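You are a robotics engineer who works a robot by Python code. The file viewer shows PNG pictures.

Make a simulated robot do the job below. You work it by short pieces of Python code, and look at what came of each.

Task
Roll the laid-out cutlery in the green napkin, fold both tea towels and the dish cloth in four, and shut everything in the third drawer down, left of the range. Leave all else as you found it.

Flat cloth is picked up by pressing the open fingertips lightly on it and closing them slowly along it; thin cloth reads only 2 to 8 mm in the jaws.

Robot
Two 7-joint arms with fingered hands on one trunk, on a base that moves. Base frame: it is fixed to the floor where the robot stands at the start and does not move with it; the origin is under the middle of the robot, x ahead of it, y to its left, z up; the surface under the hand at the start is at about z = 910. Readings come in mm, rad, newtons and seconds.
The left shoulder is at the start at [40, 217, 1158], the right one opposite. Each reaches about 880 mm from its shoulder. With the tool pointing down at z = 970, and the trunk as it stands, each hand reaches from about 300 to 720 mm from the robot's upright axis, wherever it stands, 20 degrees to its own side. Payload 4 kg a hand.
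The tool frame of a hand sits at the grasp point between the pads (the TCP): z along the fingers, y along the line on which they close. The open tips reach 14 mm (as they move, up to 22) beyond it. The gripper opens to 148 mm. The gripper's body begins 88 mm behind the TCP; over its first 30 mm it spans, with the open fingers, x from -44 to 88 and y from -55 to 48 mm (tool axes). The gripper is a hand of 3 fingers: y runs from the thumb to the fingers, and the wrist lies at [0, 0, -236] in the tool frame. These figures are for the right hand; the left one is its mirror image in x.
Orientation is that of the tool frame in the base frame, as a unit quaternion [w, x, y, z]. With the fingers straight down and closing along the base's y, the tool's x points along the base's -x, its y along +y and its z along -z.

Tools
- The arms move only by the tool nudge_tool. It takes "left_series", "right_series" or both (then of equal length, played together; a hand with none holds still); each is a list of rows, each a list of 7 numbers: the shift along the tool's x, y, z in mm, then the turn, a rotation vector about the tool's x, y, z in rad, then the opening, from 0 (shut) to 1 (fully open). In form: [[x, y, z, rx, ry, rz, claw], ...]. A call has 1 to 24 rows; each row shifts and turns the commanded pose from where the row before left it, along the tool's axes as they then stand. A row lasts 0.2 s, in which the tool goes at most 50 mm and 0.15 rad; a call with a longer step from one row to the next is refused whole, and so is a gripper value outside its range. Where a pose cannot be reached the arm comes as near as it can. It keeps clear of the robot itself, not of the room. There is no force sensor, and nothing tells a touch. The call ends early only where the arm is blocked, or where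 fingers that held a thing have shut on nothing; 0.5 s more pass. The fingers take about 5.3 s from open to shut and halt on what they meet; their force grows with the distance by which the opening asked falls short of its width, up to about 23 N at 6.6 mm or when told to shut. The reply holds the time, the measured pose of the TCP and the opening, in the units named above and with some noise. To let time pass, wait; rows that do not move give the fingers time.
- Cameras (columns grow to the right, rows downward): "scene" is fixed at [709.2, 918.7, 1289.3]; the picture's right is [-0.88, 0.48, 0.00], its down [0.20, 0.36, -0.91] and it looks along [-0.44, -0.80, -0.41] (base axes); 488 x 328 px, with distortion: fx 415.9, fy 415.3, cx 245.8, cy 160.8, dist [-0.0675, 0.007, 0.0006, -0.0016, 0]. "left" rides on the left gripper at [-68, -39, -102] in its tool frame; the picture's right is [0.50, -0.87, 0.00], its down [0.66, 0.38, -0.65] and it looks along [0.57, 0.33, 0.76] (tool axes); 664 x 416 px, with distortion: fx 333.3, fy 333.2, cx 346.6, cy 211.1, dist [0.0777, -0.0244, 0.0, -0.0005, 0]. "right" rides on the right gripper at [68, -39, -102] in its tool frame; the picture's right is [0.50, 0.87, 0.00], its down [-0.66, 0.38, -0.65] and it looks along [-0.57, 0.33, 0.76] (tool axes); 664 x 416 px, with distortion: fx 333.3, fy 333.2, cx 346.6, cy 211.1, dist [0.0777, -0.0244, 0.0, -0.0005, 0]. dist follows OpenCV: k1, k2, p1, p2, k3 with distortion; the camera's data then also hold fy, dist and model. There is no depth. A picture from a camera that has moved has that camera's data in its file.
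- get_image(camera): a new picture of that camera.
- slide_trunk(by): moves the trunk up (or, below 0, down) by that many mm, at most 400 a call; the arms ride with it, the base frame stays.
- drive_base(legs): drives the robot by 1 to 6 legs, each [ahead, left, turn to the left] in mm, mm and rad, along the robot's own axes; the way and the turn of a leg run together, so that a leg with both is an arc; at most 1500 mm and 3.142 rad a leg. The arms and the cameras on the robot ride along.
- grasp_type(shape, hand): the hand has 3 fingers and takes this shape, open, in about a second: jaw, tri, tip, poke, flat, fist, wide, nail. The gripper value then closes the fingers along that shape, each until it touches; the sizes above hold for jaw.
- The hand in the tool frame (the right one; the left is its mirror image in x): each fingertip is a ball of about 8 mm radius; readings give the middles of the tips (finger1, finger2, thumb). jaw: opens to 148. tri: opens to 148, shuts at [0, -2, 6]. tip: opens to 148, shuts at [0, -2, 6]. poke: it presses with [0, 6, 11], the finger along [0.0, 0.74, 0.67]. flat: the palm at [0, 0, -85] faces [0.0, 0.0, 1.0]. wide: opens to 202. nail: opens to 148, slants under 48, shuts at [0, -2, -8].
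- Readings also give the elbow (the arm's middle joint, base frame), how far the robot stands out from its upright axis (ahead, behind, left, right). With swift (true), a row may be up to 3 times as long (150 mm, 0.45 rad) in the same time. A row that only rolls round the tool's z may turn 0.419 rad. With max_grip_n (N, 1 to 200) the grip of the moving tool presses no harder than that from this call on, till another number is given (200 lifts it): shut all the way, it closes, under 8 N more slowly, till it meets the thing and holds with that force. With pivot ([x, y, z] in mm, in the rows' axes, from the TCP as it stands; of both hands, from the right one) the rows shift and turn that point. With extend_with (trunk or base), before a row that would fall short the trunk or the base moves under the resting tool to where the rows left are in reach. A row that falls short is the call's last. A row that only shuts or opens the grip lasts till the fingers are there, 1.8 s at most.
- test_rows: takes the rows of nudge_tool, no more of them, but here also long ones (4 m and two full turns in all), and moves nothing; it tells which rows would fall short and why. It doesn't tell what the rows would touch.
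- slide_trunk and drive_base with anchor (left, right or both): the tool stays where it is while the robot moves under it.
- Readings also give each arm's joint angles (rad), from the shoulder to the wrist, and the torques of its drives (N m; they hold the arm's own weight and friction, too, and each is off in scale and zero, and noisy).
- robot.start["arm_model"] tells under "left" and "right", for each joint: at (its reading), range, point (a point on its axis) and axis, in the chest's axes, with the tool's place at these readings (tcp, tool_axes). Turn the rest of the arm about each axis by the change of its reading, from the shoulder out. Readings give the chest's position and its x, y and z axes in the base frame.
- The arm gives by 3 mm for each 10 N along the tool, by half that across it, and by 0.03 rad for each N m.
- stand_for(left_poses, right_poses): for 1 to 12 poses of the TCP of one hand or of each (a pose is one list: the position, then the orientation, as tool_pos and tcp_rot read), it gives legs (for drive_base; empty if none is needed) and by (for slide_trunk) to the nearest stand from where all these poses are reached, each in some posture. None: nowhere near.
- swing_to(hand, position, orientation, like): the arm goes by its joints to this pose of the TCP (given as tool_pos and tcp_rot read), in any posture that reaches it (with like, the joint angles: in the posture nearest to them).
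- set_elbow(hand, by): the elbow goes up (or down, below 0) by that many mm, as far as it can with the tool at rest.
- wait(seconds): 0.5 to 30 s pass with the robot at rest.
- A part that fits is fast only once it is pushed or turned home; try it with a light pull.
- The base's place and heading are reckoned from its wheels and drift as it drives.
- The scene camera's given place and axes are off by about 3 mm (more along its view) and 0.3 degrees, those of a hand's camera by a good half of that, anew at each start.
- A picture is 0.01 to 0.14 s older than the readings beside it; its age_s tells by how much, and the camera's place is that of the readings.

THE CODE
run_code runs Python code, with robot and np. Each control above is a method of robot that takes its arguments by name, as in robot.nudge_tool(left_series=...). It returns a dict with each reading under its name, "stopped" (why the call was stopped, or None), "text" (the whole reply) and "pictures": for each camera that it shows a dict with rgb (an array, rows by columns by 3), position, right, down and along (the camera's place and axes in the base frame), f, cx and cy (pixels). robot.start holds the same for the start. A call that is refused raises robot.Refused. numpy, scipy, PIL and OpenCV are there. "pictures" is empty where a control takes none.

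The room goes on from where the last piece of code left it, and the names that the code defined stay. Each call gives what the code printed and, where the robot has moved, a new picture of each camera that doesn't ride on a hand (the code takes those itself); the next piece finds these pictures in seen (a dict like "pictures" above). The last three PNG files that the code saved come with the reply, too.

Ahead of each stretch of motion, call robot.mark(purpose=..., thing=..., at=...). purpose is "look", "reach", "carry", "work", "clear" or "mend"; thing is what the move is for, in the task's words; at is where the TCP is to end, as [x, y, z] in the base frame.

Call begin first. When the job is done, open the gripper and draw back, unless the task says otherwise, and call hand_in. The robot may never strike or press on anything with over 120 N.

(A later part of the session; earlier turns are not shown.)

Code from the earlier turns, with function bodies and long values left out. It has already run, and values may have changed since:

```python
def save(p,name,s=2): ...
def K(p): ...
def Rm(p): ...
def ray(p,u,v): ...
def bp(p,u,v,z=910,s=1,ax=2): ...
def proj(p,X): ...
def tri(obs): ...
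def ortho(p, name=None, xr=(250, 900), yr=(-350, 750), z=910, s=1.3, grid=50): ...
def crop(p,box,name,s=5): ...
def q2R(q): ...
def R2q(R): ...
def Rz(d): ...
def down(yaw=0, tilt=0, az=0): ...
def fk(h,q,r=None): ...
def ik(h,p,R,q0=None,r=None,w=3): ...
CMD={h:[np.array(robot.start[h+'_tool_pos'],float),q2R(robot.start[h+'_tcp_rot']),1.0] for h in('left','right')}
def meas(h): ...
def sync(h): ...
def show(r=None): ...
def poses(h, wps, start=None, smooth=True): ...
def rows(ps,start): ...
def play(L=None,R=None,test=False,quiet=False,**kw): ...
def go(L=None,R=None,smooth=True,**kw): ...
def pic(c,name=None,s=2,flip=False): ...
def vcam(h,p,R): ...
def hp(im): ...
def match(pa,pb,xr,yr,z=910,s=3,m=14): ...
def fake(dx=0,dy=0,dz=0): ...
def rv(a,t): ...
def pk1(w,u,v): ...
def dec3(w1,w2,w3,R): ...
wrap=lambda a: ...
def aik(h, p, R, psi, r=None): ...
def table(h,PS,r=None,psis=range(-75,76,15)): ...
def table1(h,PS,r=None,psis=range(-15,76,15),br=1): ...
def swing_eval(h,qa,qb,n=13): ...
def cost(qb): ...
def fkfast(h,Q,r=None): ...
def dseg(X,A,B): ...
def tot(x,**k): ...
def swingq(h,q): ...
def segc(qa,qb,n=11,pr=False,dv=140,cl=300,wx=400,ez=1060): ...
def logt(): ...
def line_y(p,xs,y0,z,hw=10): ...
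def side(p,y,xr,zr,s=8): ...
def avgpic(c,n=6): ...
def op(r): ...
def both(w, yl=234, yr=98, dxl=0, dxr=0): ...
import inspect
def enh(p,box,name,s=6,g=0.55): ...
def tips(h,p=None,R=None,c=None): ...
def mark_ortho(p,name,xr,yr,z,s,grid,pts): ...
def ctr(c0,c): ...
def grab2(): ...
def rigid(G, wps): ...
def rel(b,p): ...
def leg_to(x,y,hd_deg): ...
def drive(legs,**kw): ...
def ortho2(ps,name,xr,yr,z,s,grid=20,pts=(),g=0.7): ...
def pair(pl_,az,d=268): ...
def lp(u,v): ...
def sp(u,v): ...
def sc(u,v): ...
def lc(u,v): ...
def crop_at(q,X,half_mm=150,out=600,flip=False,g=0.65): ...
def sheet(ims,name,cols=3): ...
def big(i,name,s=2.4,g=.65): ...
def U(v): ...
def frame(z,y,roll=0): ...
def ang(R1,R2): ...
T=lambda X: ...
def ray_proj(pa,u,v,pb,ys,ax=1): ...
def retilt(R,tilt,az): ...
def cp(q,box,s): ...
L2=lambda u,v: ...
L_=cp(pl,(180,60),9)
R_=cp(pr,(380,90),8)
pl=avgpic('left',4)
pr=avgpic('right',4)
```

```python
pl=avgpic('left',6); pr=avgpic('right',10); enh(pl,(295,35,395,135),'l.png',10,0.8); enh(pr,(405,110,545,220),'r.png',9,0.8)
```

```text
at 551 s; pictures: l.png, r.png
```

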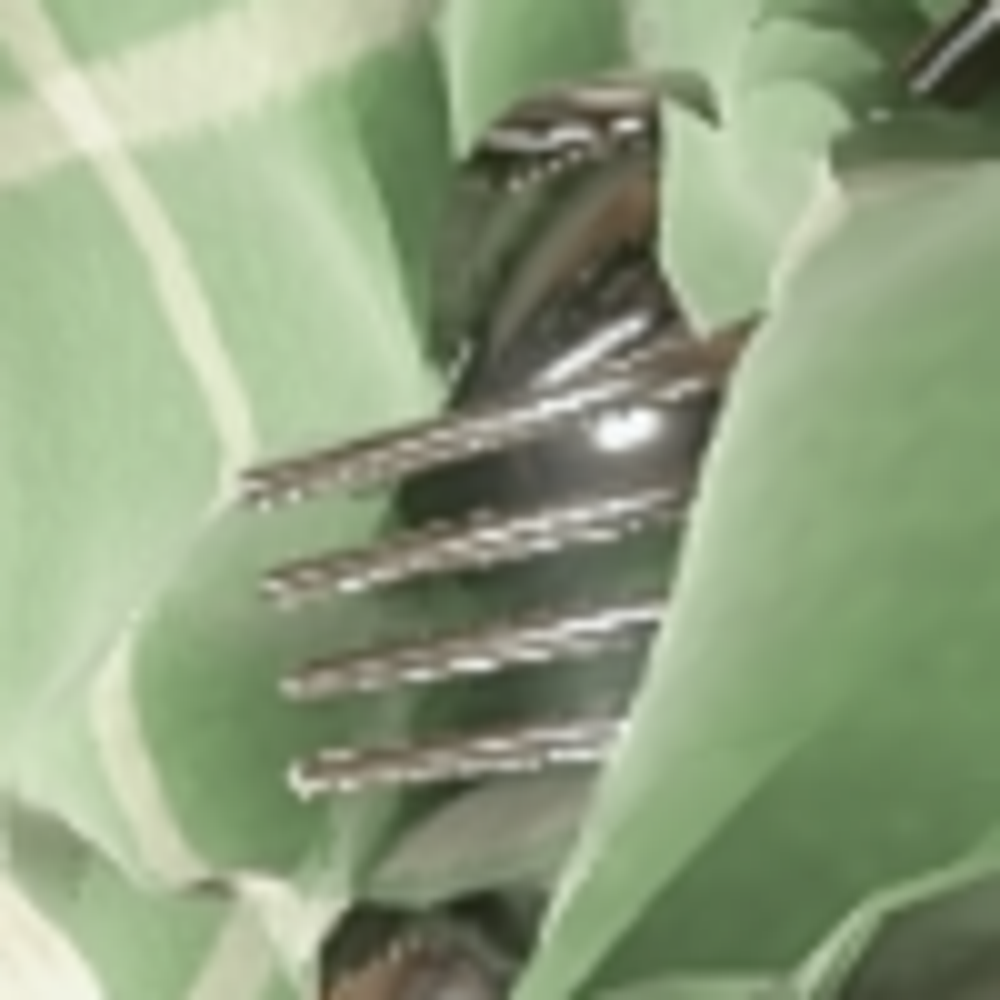

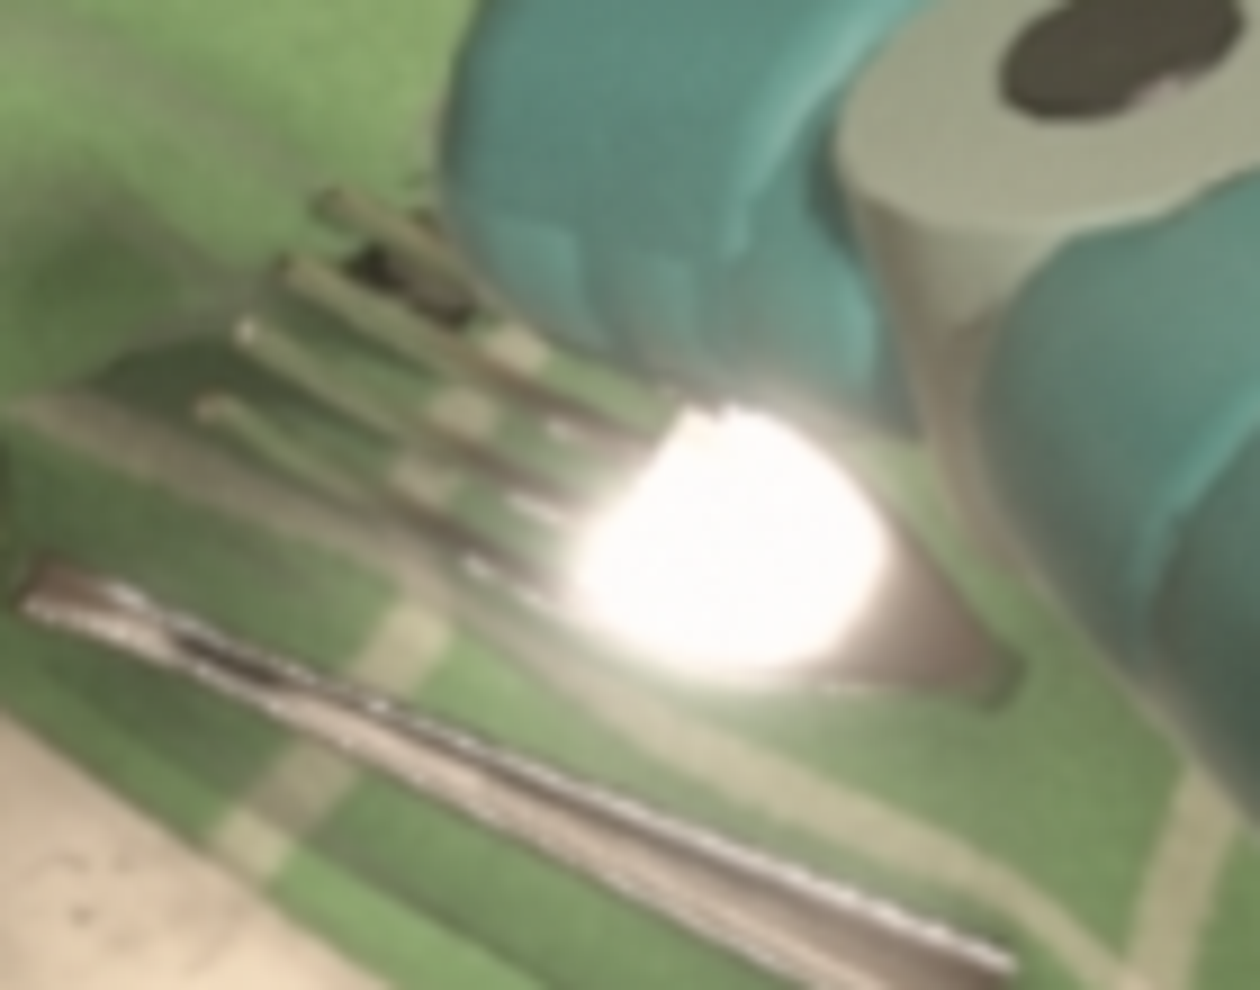

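```python
L_=cp(pl,(295,35),10); R_=cp(pr,(405,110),9)
T4=[]
for a_,b_ in [((240,487),(320,203)),((265,590),(280,262)),((283,684),(242,328)),((297,778),(203,406))]:
    X,e=tri([L_(*a_),R_(*b_)]); T4.append(X); print(X,e)
T4=np.array(T4)
# a point 18 mm down each tine: intersect the right ray with the plane through the left camera and the tine's image line
def on_line(q,uv1,uv2,obs):
    o=np.array(q['position']); n=np.cross(ray(q,*uv1),ray(q,*uv2)); d=ray(obs[0],obs[1],obs[2]); o2=np.array(obs[0]['position'])
    return o2+d*((o-o2)@n)/(d@n)
for (a1,a2,b_) in [((265,590),(680,498),(480,372)),((283,684),(650,612),(420,440)),((297,778),(610,737),(390,510))]:
    print(on_line(pl,L_(*a1)[1:3],L_(*a2)[1:3],R_(*b_)))
for z in (935,940,945,950): print('hole',bp(pr,*R_(1005,680)[1:3],z),'root',bp(pr,*R_(640,490)[1:3],z))
```

```text
[514.68 151.96 934.67] [1.2, 1.2]
[520.6  151.85 936.41] [0.5, 0.5]
[526.34 151.99 938.65] [0.4, 0.4]
[532.39 152.39 941.51] [0.7, 0.7]
[542.2  215.96 869.36]
[606.03 312.75 717.02]
[544.78 192.72 911.29]
hole [521.82 238.84 935.  ] root [523.15 194.96 935.  ]
hole [520.2  234.27 940.  ] root [521.51 191.34 940.  ]
hole [518.59 229.69 945.  ] root [519.86 187.73 945.  ]
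hole [516.97 225.11 950.  ] root [518.22 184.12 950.  ]
at 551 s; pictures: none, as the robot has not moved
```

```python
robot.mark(purpose='mend',thing='fork',at=[523.5,152,942])
RF=down(0,10,0)
print(tips('right',np.array([522.5,152.5,942]),RF,.175))
go(R=[([520,130,1005],RF,.35,6),([521,150,960],None,.26,4)],max_grip_n=9)
pr=avgpic('right',3); save(pr,'r.png',2); pl=avgpic('left',3); enh(pl,(240,0,440,180),'l.png',6,0.8)
```

```text
[[505.67 162.97 932.94]
 [541.41 162.97 939.24]
 [523.54 131.55 936.09]]
L [ 532.   263.2 1007.6] err [ 0.   1.2 -0.4] [0.2 0.1 0.1] w 13.0 q [ 1.76  0.65 -1.85  1.5  -0.95  1.18  1.76] elb [345.0, 613.0, 1207.0]
R [521.6 150.1 959.5] err [ 0.6  0.1 -0.5] [0. 0. 0.] w 38.6 q [ 1.76  0.35 -1.71  1.74 -2.11  1.72  2.44] elb [391.0, -116.0, 1220.0]
t 554.4 stopped None base [3.4, 197.2, 0.006] chest [8.3, 198.2, 1157.4]
at 554 s; pictures: scene, r.png, l.png
```

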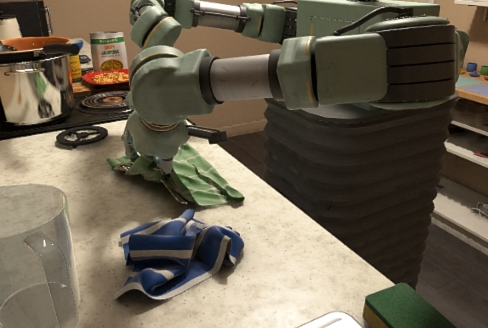

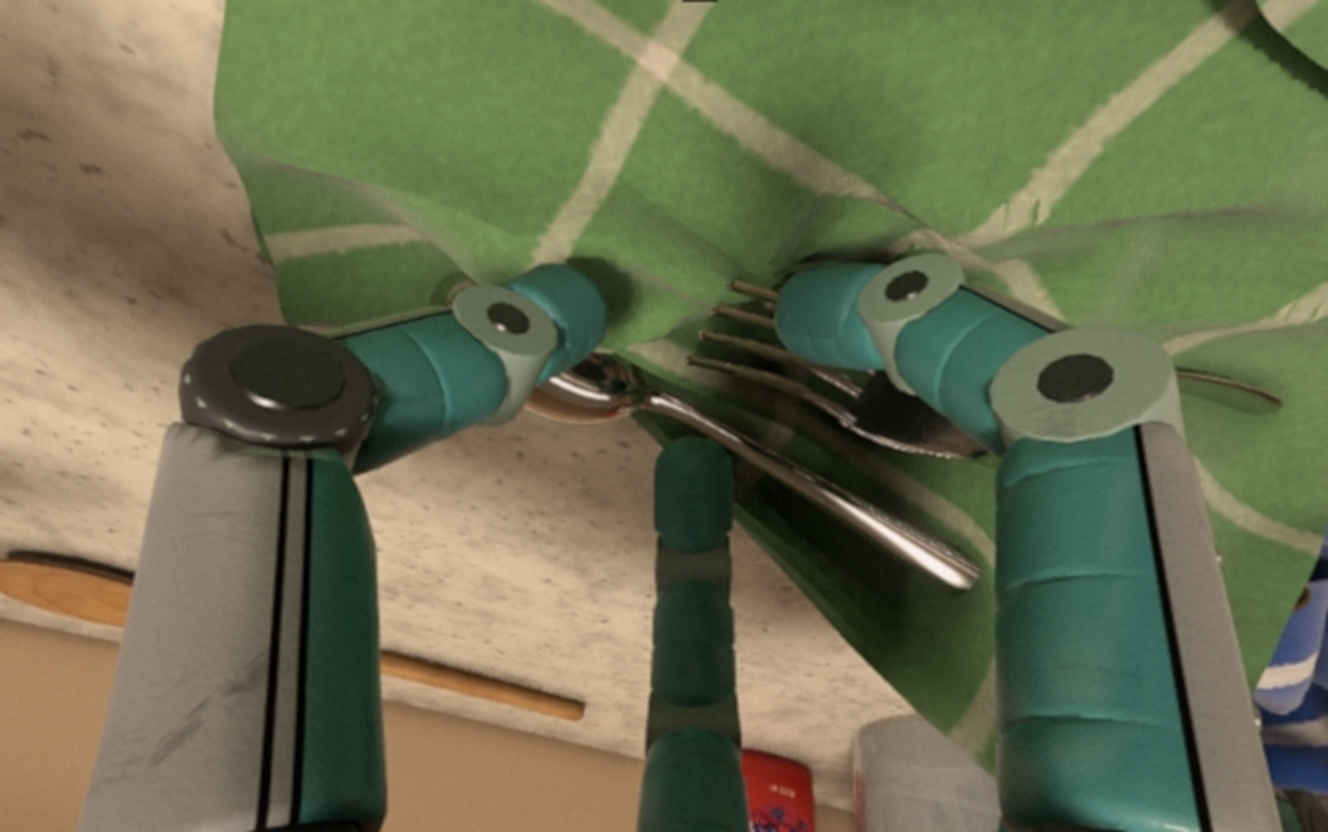

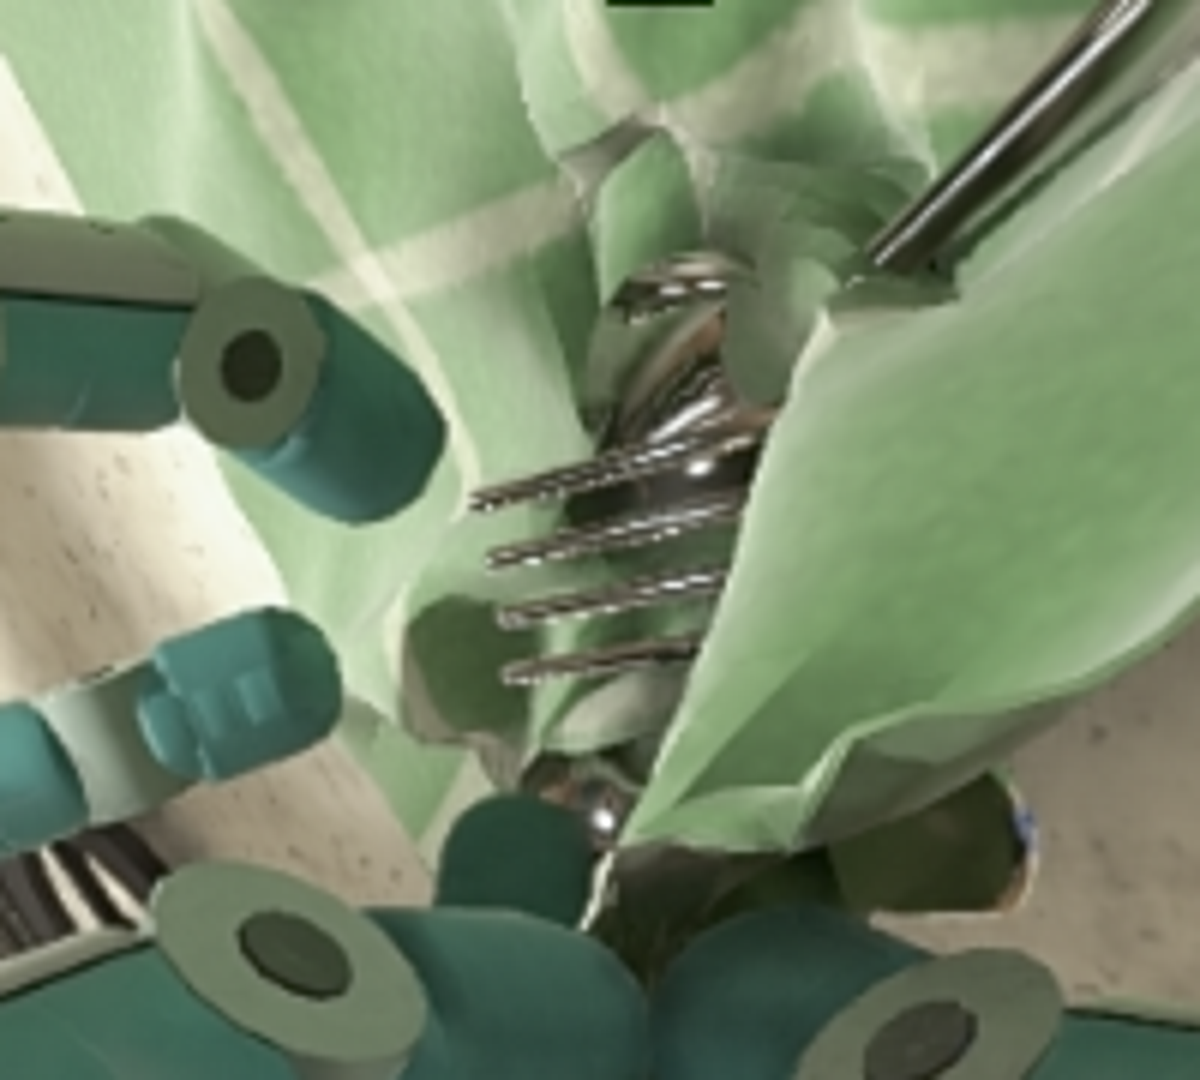

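```python
L_=cp(pl,(240,0),6)
for a_,b_ in [((474,502),(733,286)),((489,562),(718,309)),((500,618),(701,334)),((505,678),(690,359))]:
    print(tri([L_(*a_),(pr,*b_,2)]))
go(R=[([522.5,153,941.5],None,.25,3)],quiet=True)
pl=avgpic('left',2); enh(pl,(240,0,440,180),'l.png',5,0.8)
go(R=[(None,None,0,1),(None,None,0,2)])
pr=avgpic('right',3); save(pr,'r.png',2); pl=avgpic('left',3); enh(pl,(240,0,440,180),'l2.png',5,0.8)
```

```text
(array([513.96, 153.57, 935.2 ]), [0.5, 0.5])
(array([520.06, 153.53, 936.88]), [0.2, 0.2])
(array([526.18, 153.23, 939.03]), [0.5, 0.5])
(array([531.75, 153.71, 942.22]), [0.1, 0.1])
STOP time: 557.7
left_tool_pos: [531.9, 263.1, 1007.7]
left_tcp_rot: [0.399, 0.914, 0.001, -0.071]
left_grip_width: 13.0
left_shape: jaw
left_fingertips: [[-6.6, 2.8, 2.1], [7.7, 4.6, 3.4], [0.7, -8.7, 3.8]]
left_joint angles: [1.756, 0.651, -1.85, 1.497, -0.949, 1.175, 1.765]
left_joint torques: [20.56, -0.61, 9.55, -0.77, 0.69, 0.12, 0.11]
left_elbow: [345.0, 613.0, 1207.0]
right_tool_pos: [522.7, 153.3, 941.4]
right_tcp_rot: [0.087, 0.0, 0.996, 0.0]
right_grip_width: 0.0
right_shape: jaw
right_fingertips: [[8.0, 5.4, 5.7], [-6.3, 5.0, 8.3], [-0.1, -5.2, 7.8]]
right_joint angles: [1.737, 0.342, -1.745, 1.738, -2.119, 1.672, 2.47]
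right_joint torques: [17.07, 0.28, 6.19, -1.13, -0.25, 0.05, -0.01]
right_elbow: [393.0, -112.0, 1212.0]
right joints allow a turn about the tool's z of: [1.047, -5.585]
trunk travel left (down, up): [-329.0, 177.0]
robot x, y, heading: [3.4, 197.2, 0.006]
stands out: [620.0, 280.0, 490.0, 370.0]
chest position: [8.1, 198.2, 1157.7]
chest axes: [[1.0, 0.0036, -0.0051], [-0.0036, 1.0, -0.0007], [0.005, 0.0007, 1.0]]
stopped in row 3 (right hand): the held thing left the tool; the commanded pose is now the measured one
L [ 531.9  263.1 1007.7] err [-0.1  1.1 -0.3] [0.2 0.1 0.1] w 13.0 q [ 1.76  0.65 -1.85  1.5  -0.95  1.18  1.76] elb [345.0, 613.0, 1207.0]
R [522.7 153.3 941.4] err [ 0.2  0.3 -0.1] [0. 0. 0.] w 0.0 q [ 1.74  0.34 -1.75  1.74 -2.12  1.67  2.47] elb [393.0, -112.0, 1212.0]
t 557.7 stopped stopped in row 3 (right hand): the held thing left the tool; the commanded pose is now the measured one base [3.4, 197.2, 0.006] chest [8.1, 198.2, 1157.7]
at 560 s; pictures: scene, l.png, r.png, l2.png
```

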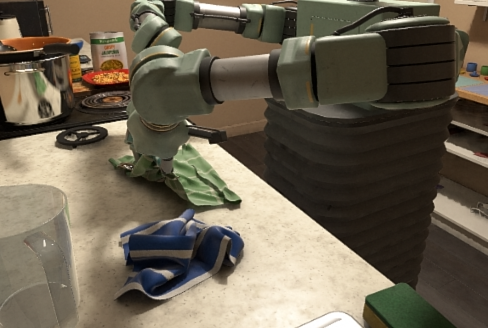

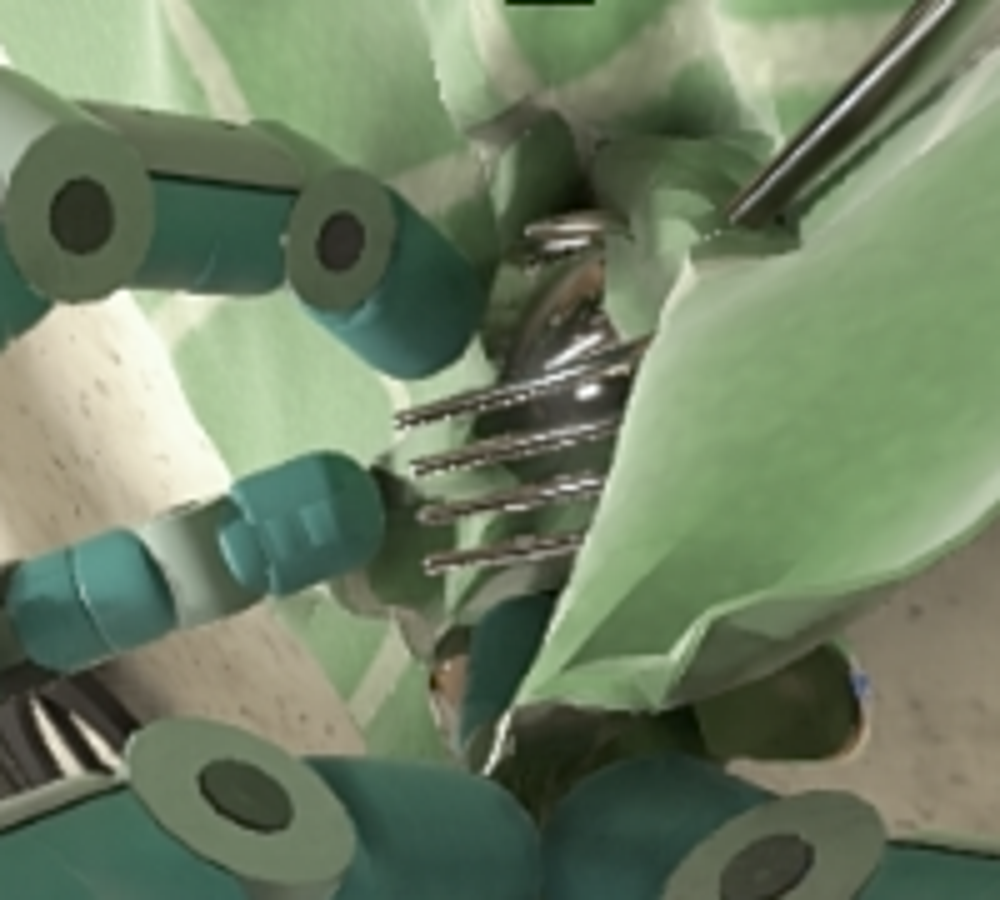

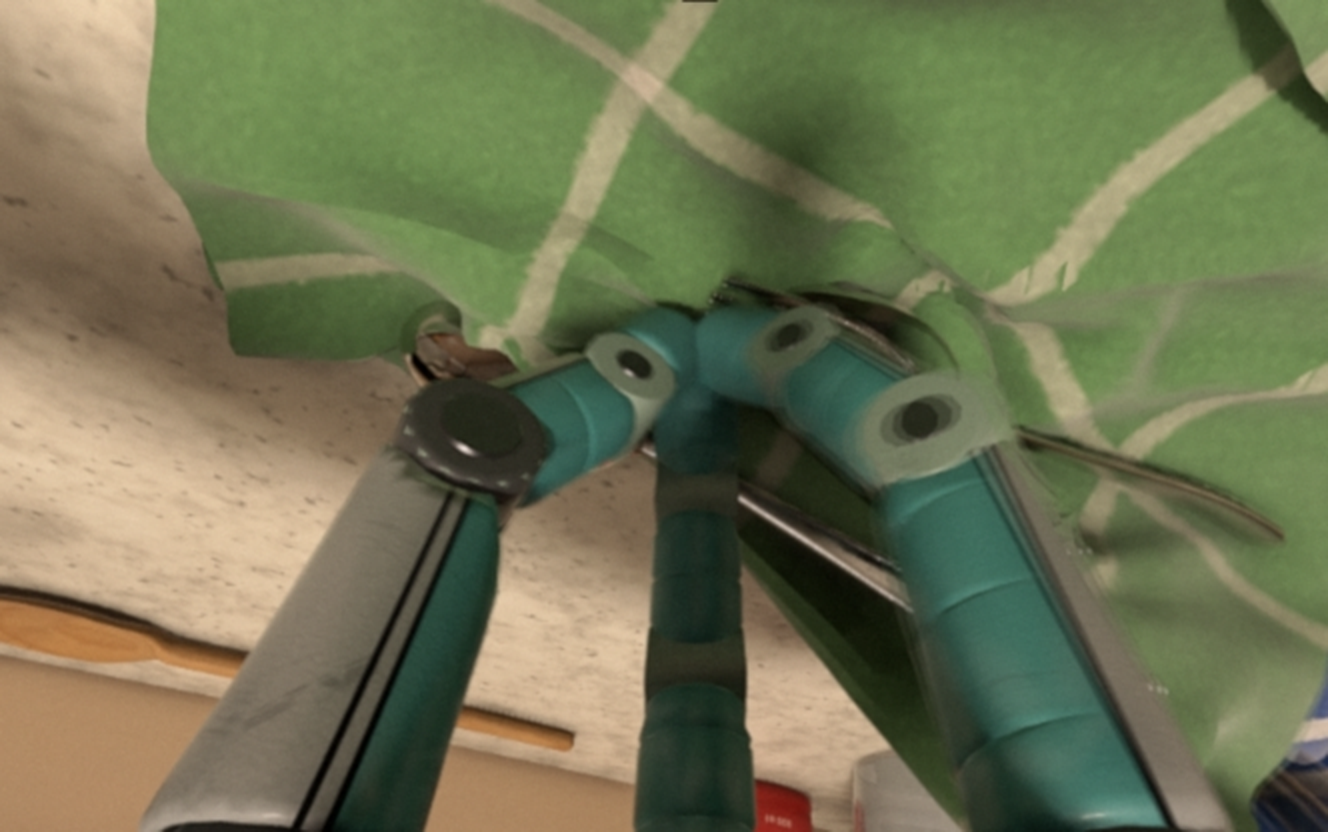

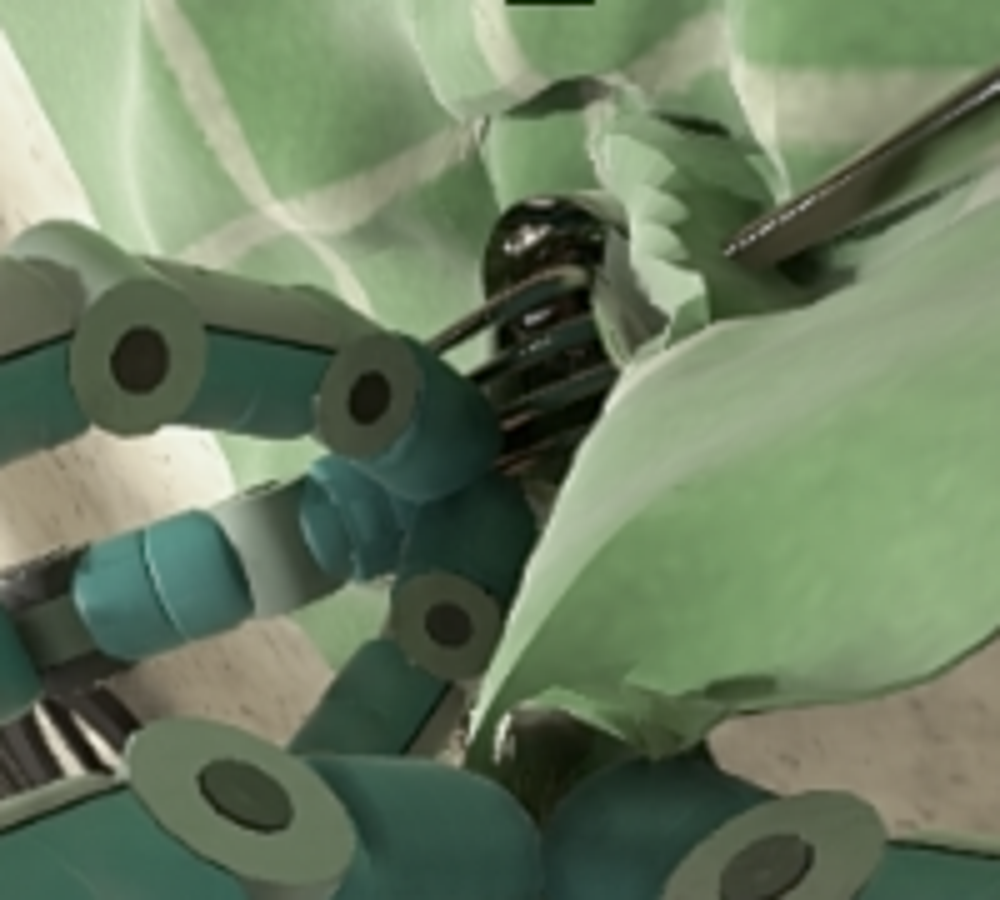

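```python
sync('right'); CMD['right'][2]=0
show()
p=pic('scene','s'); pl=pic('left','l'); pr=pic('right','r')
import inspect
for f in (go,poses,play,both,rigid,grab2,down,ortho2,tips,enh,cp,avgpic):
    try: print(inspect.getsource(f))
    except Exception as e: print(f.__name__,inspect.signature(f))
```

```text
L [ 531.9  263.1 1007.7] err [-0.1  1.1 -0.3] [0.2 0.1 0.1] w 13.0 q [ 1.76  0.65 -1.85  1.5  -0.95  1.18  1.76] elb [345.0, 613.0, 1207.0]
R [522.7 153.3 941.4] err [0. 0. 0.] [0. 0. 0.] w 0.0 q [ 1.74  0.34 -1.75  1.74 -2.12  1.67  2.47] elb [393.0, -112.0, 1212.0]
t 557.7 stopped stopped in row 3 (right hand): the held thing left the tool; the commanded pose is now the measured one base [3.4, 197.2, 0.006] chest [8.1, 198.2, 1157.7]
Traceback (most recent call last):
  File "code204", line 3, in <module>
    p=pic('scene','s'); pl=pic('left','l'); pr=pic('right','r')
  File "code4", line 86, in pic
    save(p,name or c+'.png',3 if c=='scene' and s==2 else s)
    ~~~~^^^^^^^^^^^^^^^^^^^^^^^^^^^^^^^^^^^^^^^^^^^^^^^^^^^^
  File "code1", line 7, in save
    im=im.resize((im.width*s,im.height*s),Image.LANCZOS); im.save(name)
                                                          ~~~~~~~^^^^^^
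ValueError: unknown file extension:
at 564 s; pictures: none, as the robot has not moved
```

```python
p=pic('scene','s.png'); pl=pic('left','l.png'); pr=pic('right','r.png')
```

```text
at 569 s; pictures: s.png, l.png, r.png
```

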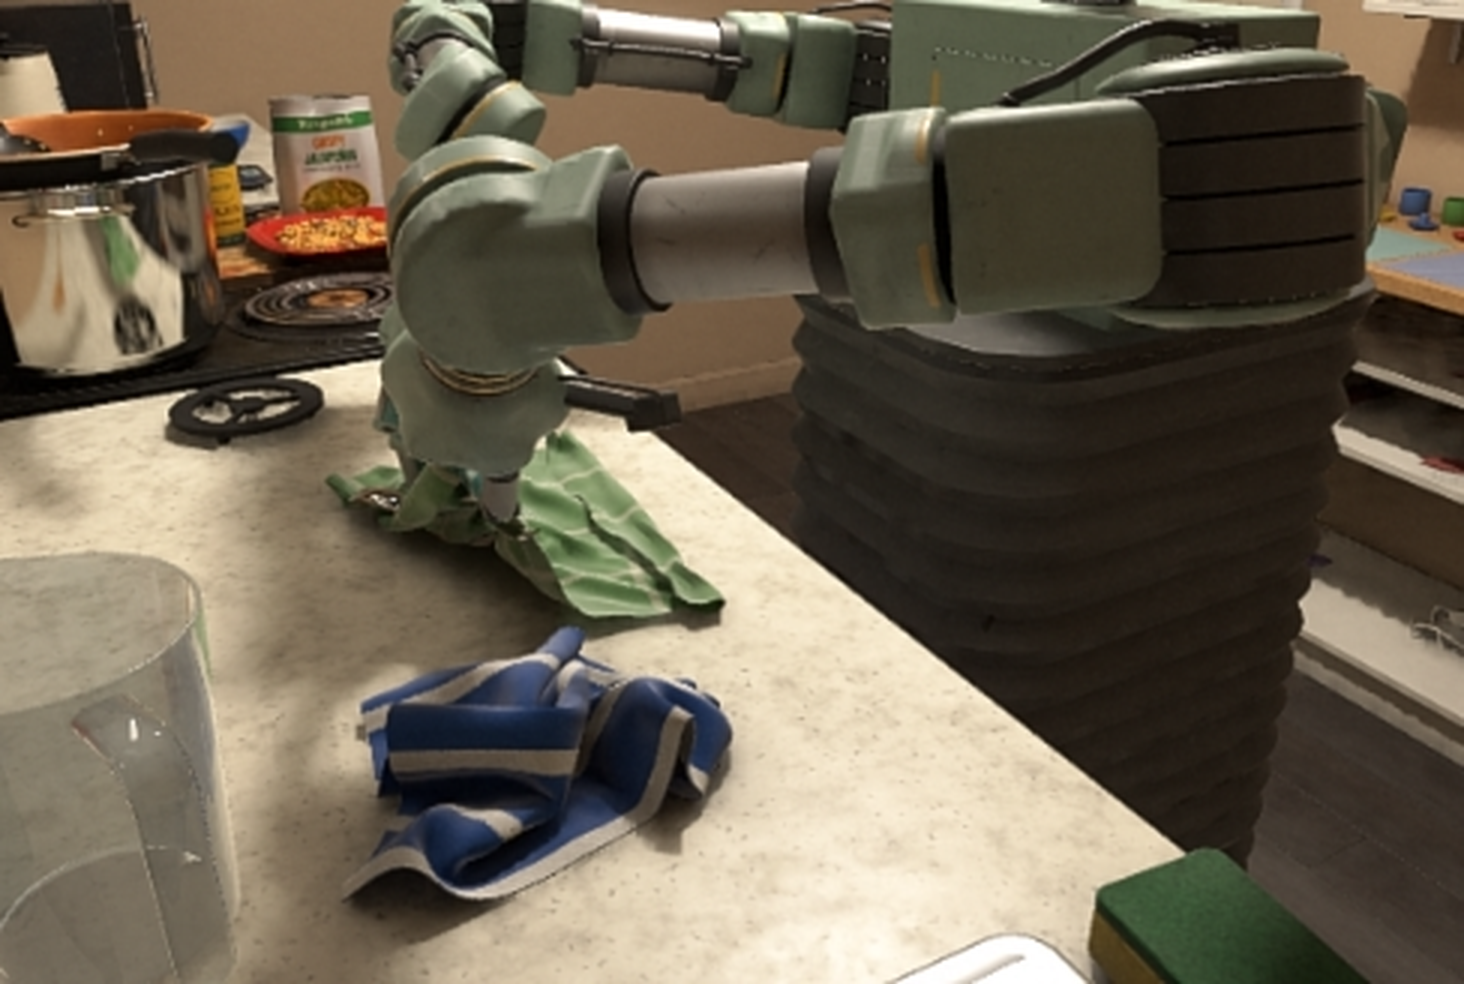

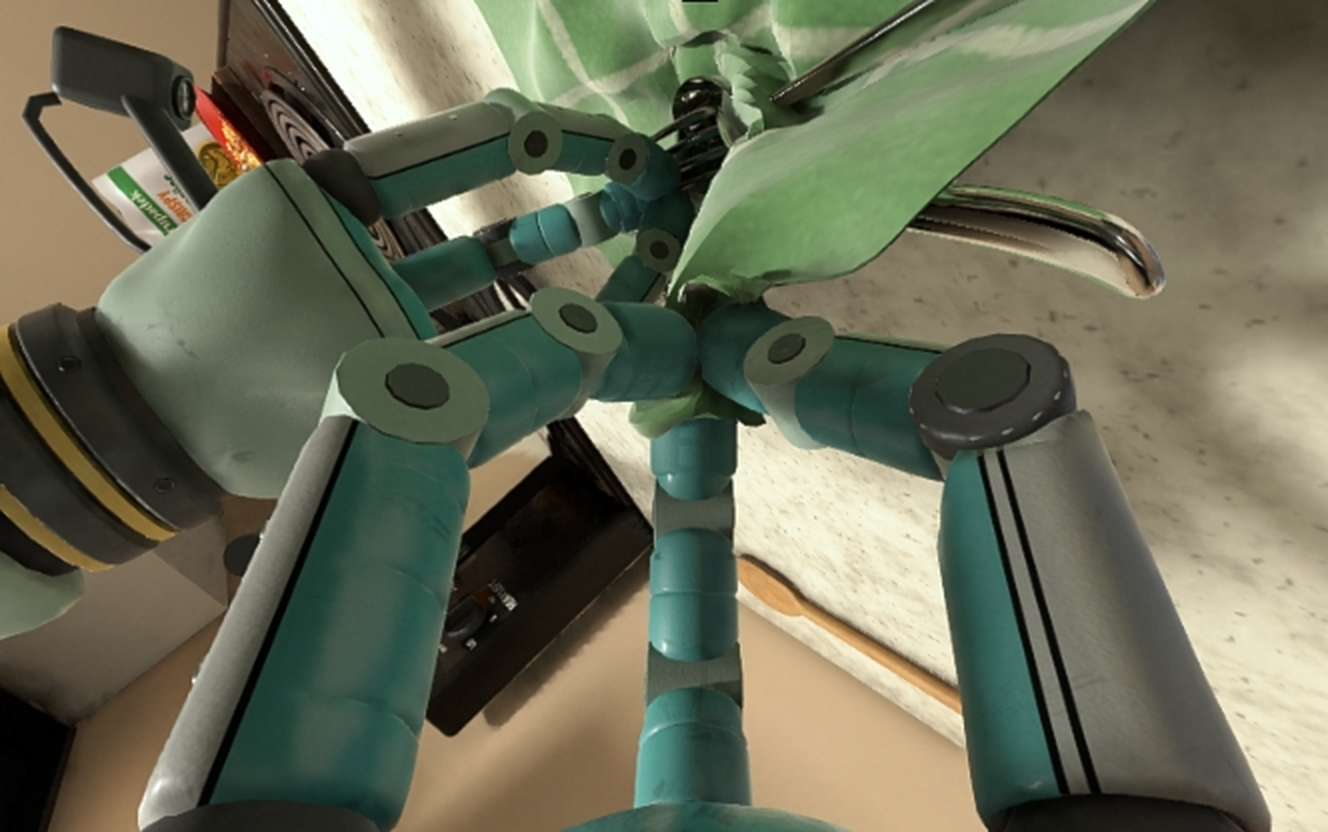

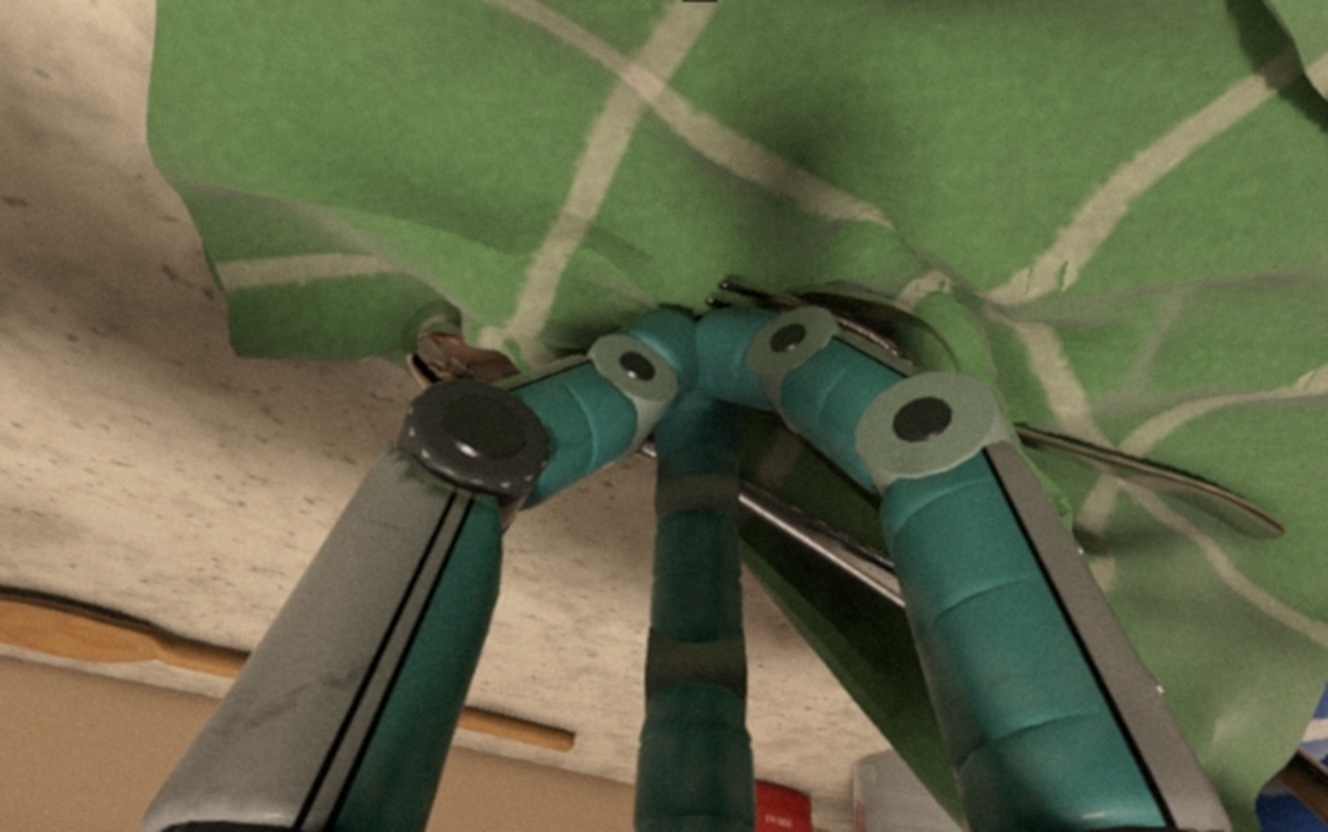

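```python
pl=avgpic('left',6); pr=avgpic('right',6)
enh(pl,(310,0,420,110),'a.png',9,0.5)
enh(pr,(330,110,500,220),'b.png',8,0.5)
```

```text
at 577 s; pictures: a.png, b.png
```

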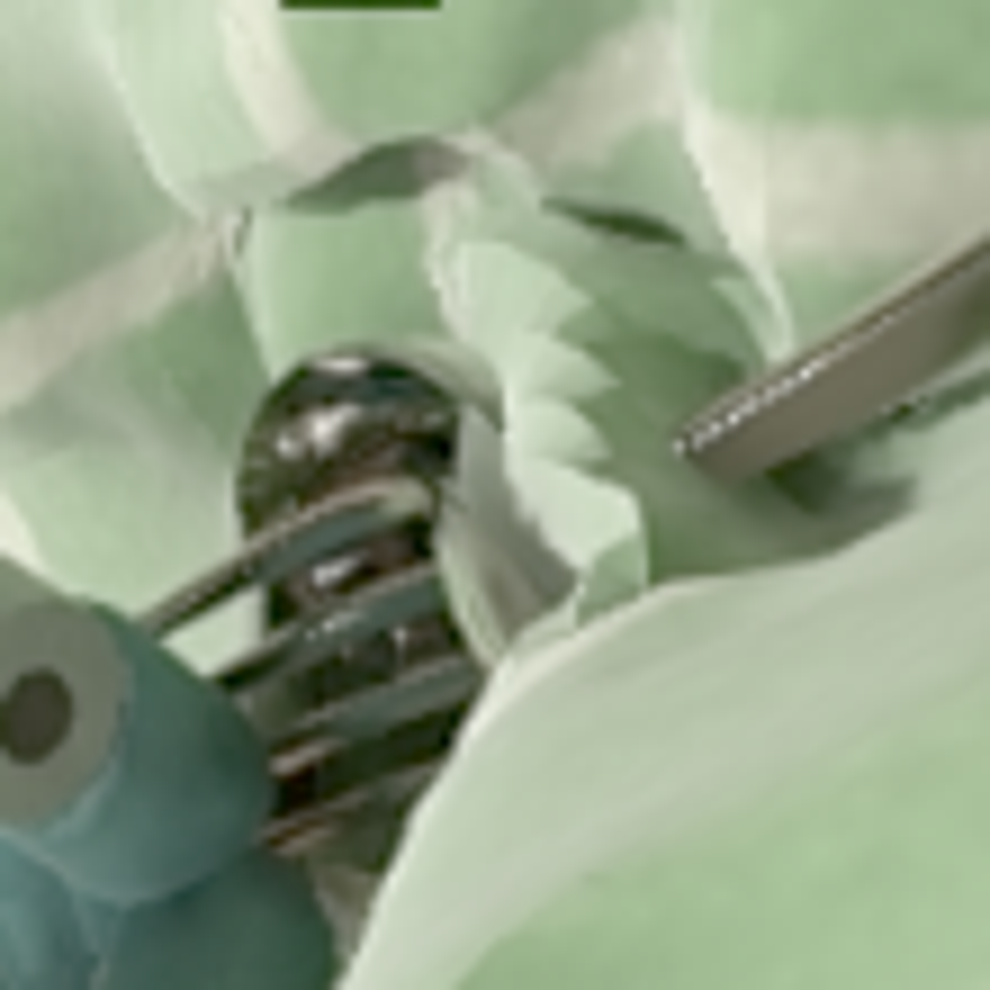

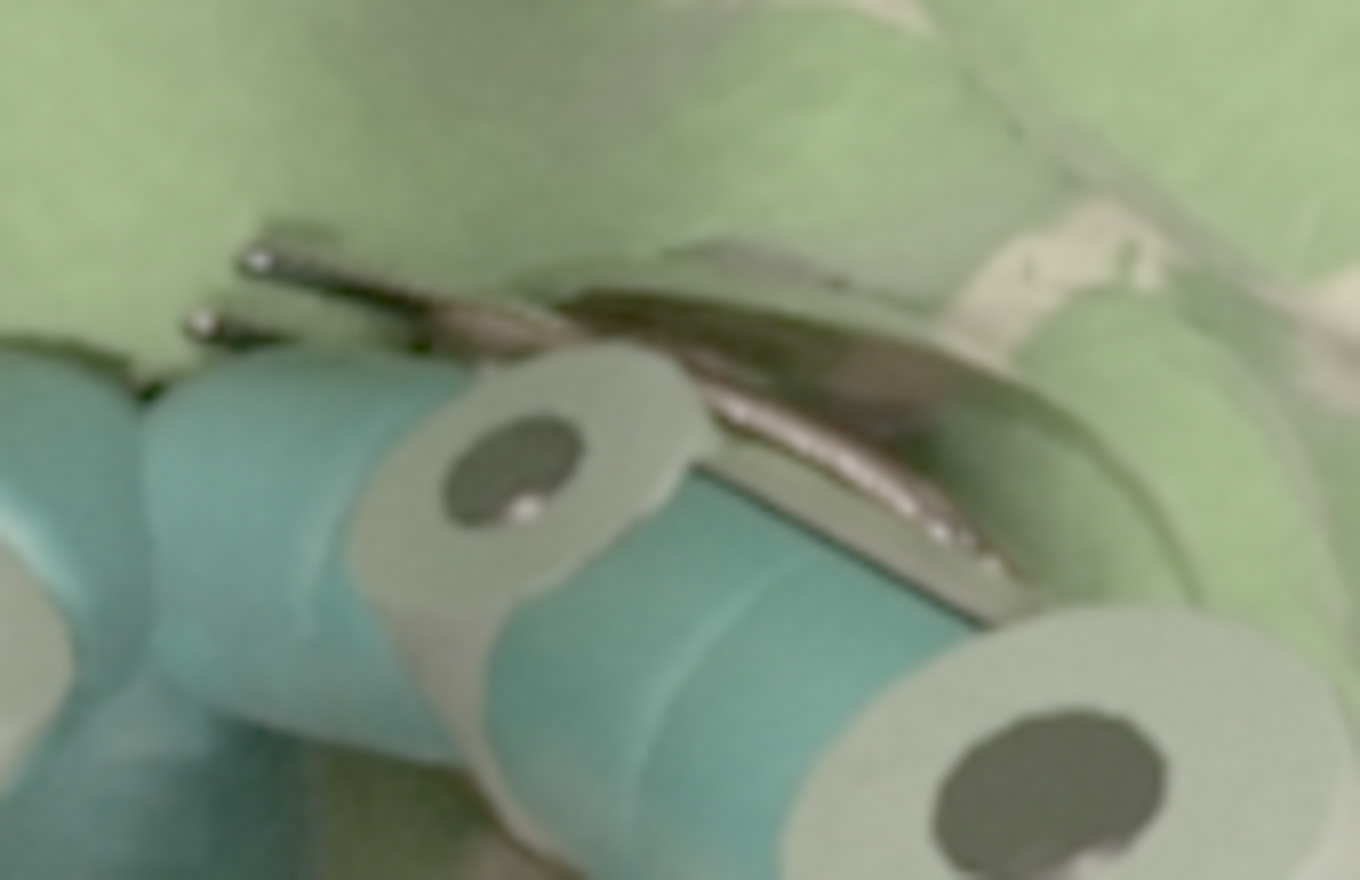

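```python
robot.mark(purpose='mend',thing='fork of the laid-out cutlery',at=[520,150,972])
r=go(R=[([522,152,958],None,0.0,1),([520,148,975],down(90,10,0),0.40,7)],swift=True)
pl=avgpic('left',4); pr=avgpic('right',4); save(pl,'l.png',2); save(pr,'r.png',2)
```

```text
L [ 532.   263.1 1007.6] err [ 0.   1.1 -0.4] [0.2 0.1 0.1] w 13.0 q [ 1.76  0.65 -1.85  1.5  -0.95  1.18  1.76] elb [345.0, 613.0, 1207.0]
R [519.9 147.6 975. ] err [-0.1 -0.4  0. ] [ 0.2  0.1 -0.1] w 57.4 q [ 1.91  0.34 -1.88  1.75 -1.92  1.54  0.93] elb [381.0, -112.0, 1266.0]
t 579.4 stopped None base [3.4, 197.2, 0.006] chest [8.2, 198.2, 1157.7]
at 580 s; pictures: scene, l.png, r.png
```

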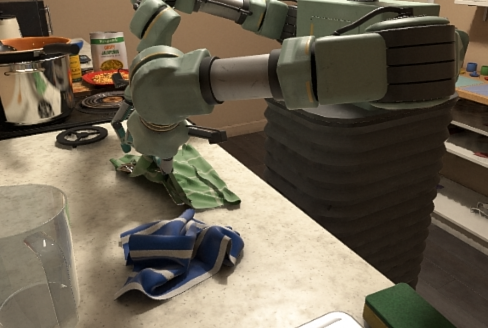

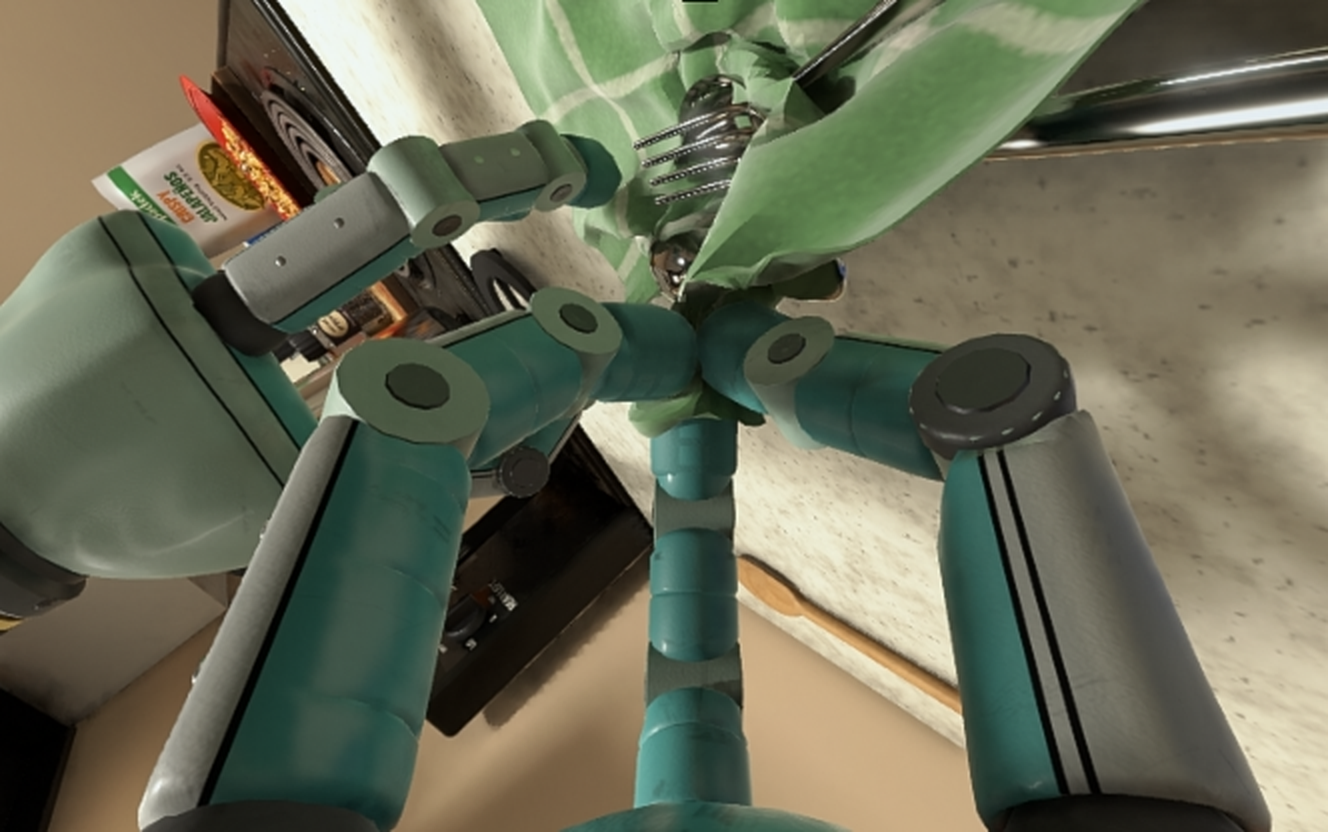

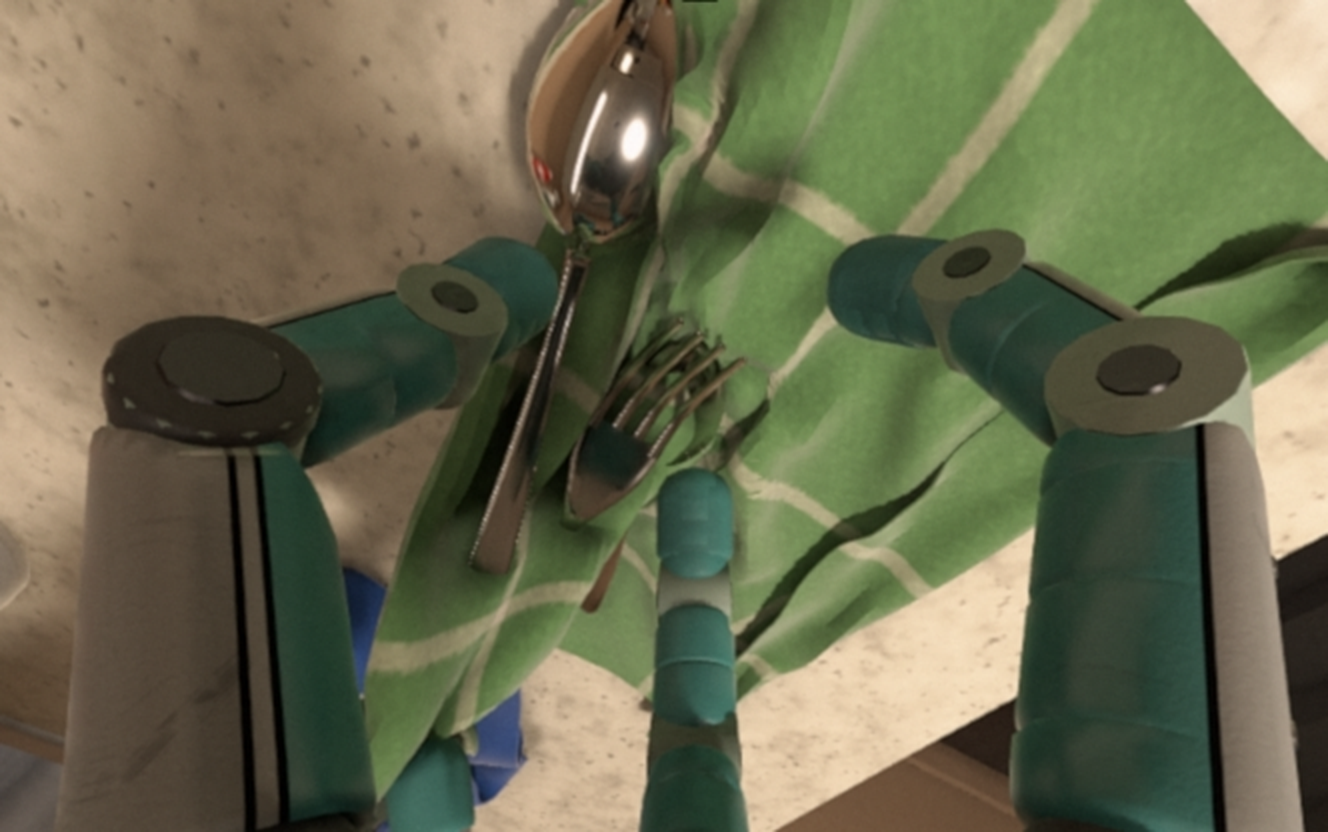

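```python
enh(pl,(305,25,405,125),'a.png',10,0.55)
enh(pr,(260,140,400,280),'b.png',7,0.55)
for a,b in [((637,146),(745,360)),((645,165),(722,347)),((651,182),(702,335)),((658,201),(682,322))]:
    print(tri([(pl,*a,2),(pr,*b,2)]))
```

```text
(array([505.74, 159.55, 935.19]), [1.1, 1.1])
(array([512.34, 159.52, 935.6 ]), [0.9, 0.9])
(array([518.19, 159.17, 936.23]), [0.7, 0.7])
(array([524.5 , 158.68, 936.89]), [1.0, 1.0])
at 580 s; pictures: a.png, b.png
```

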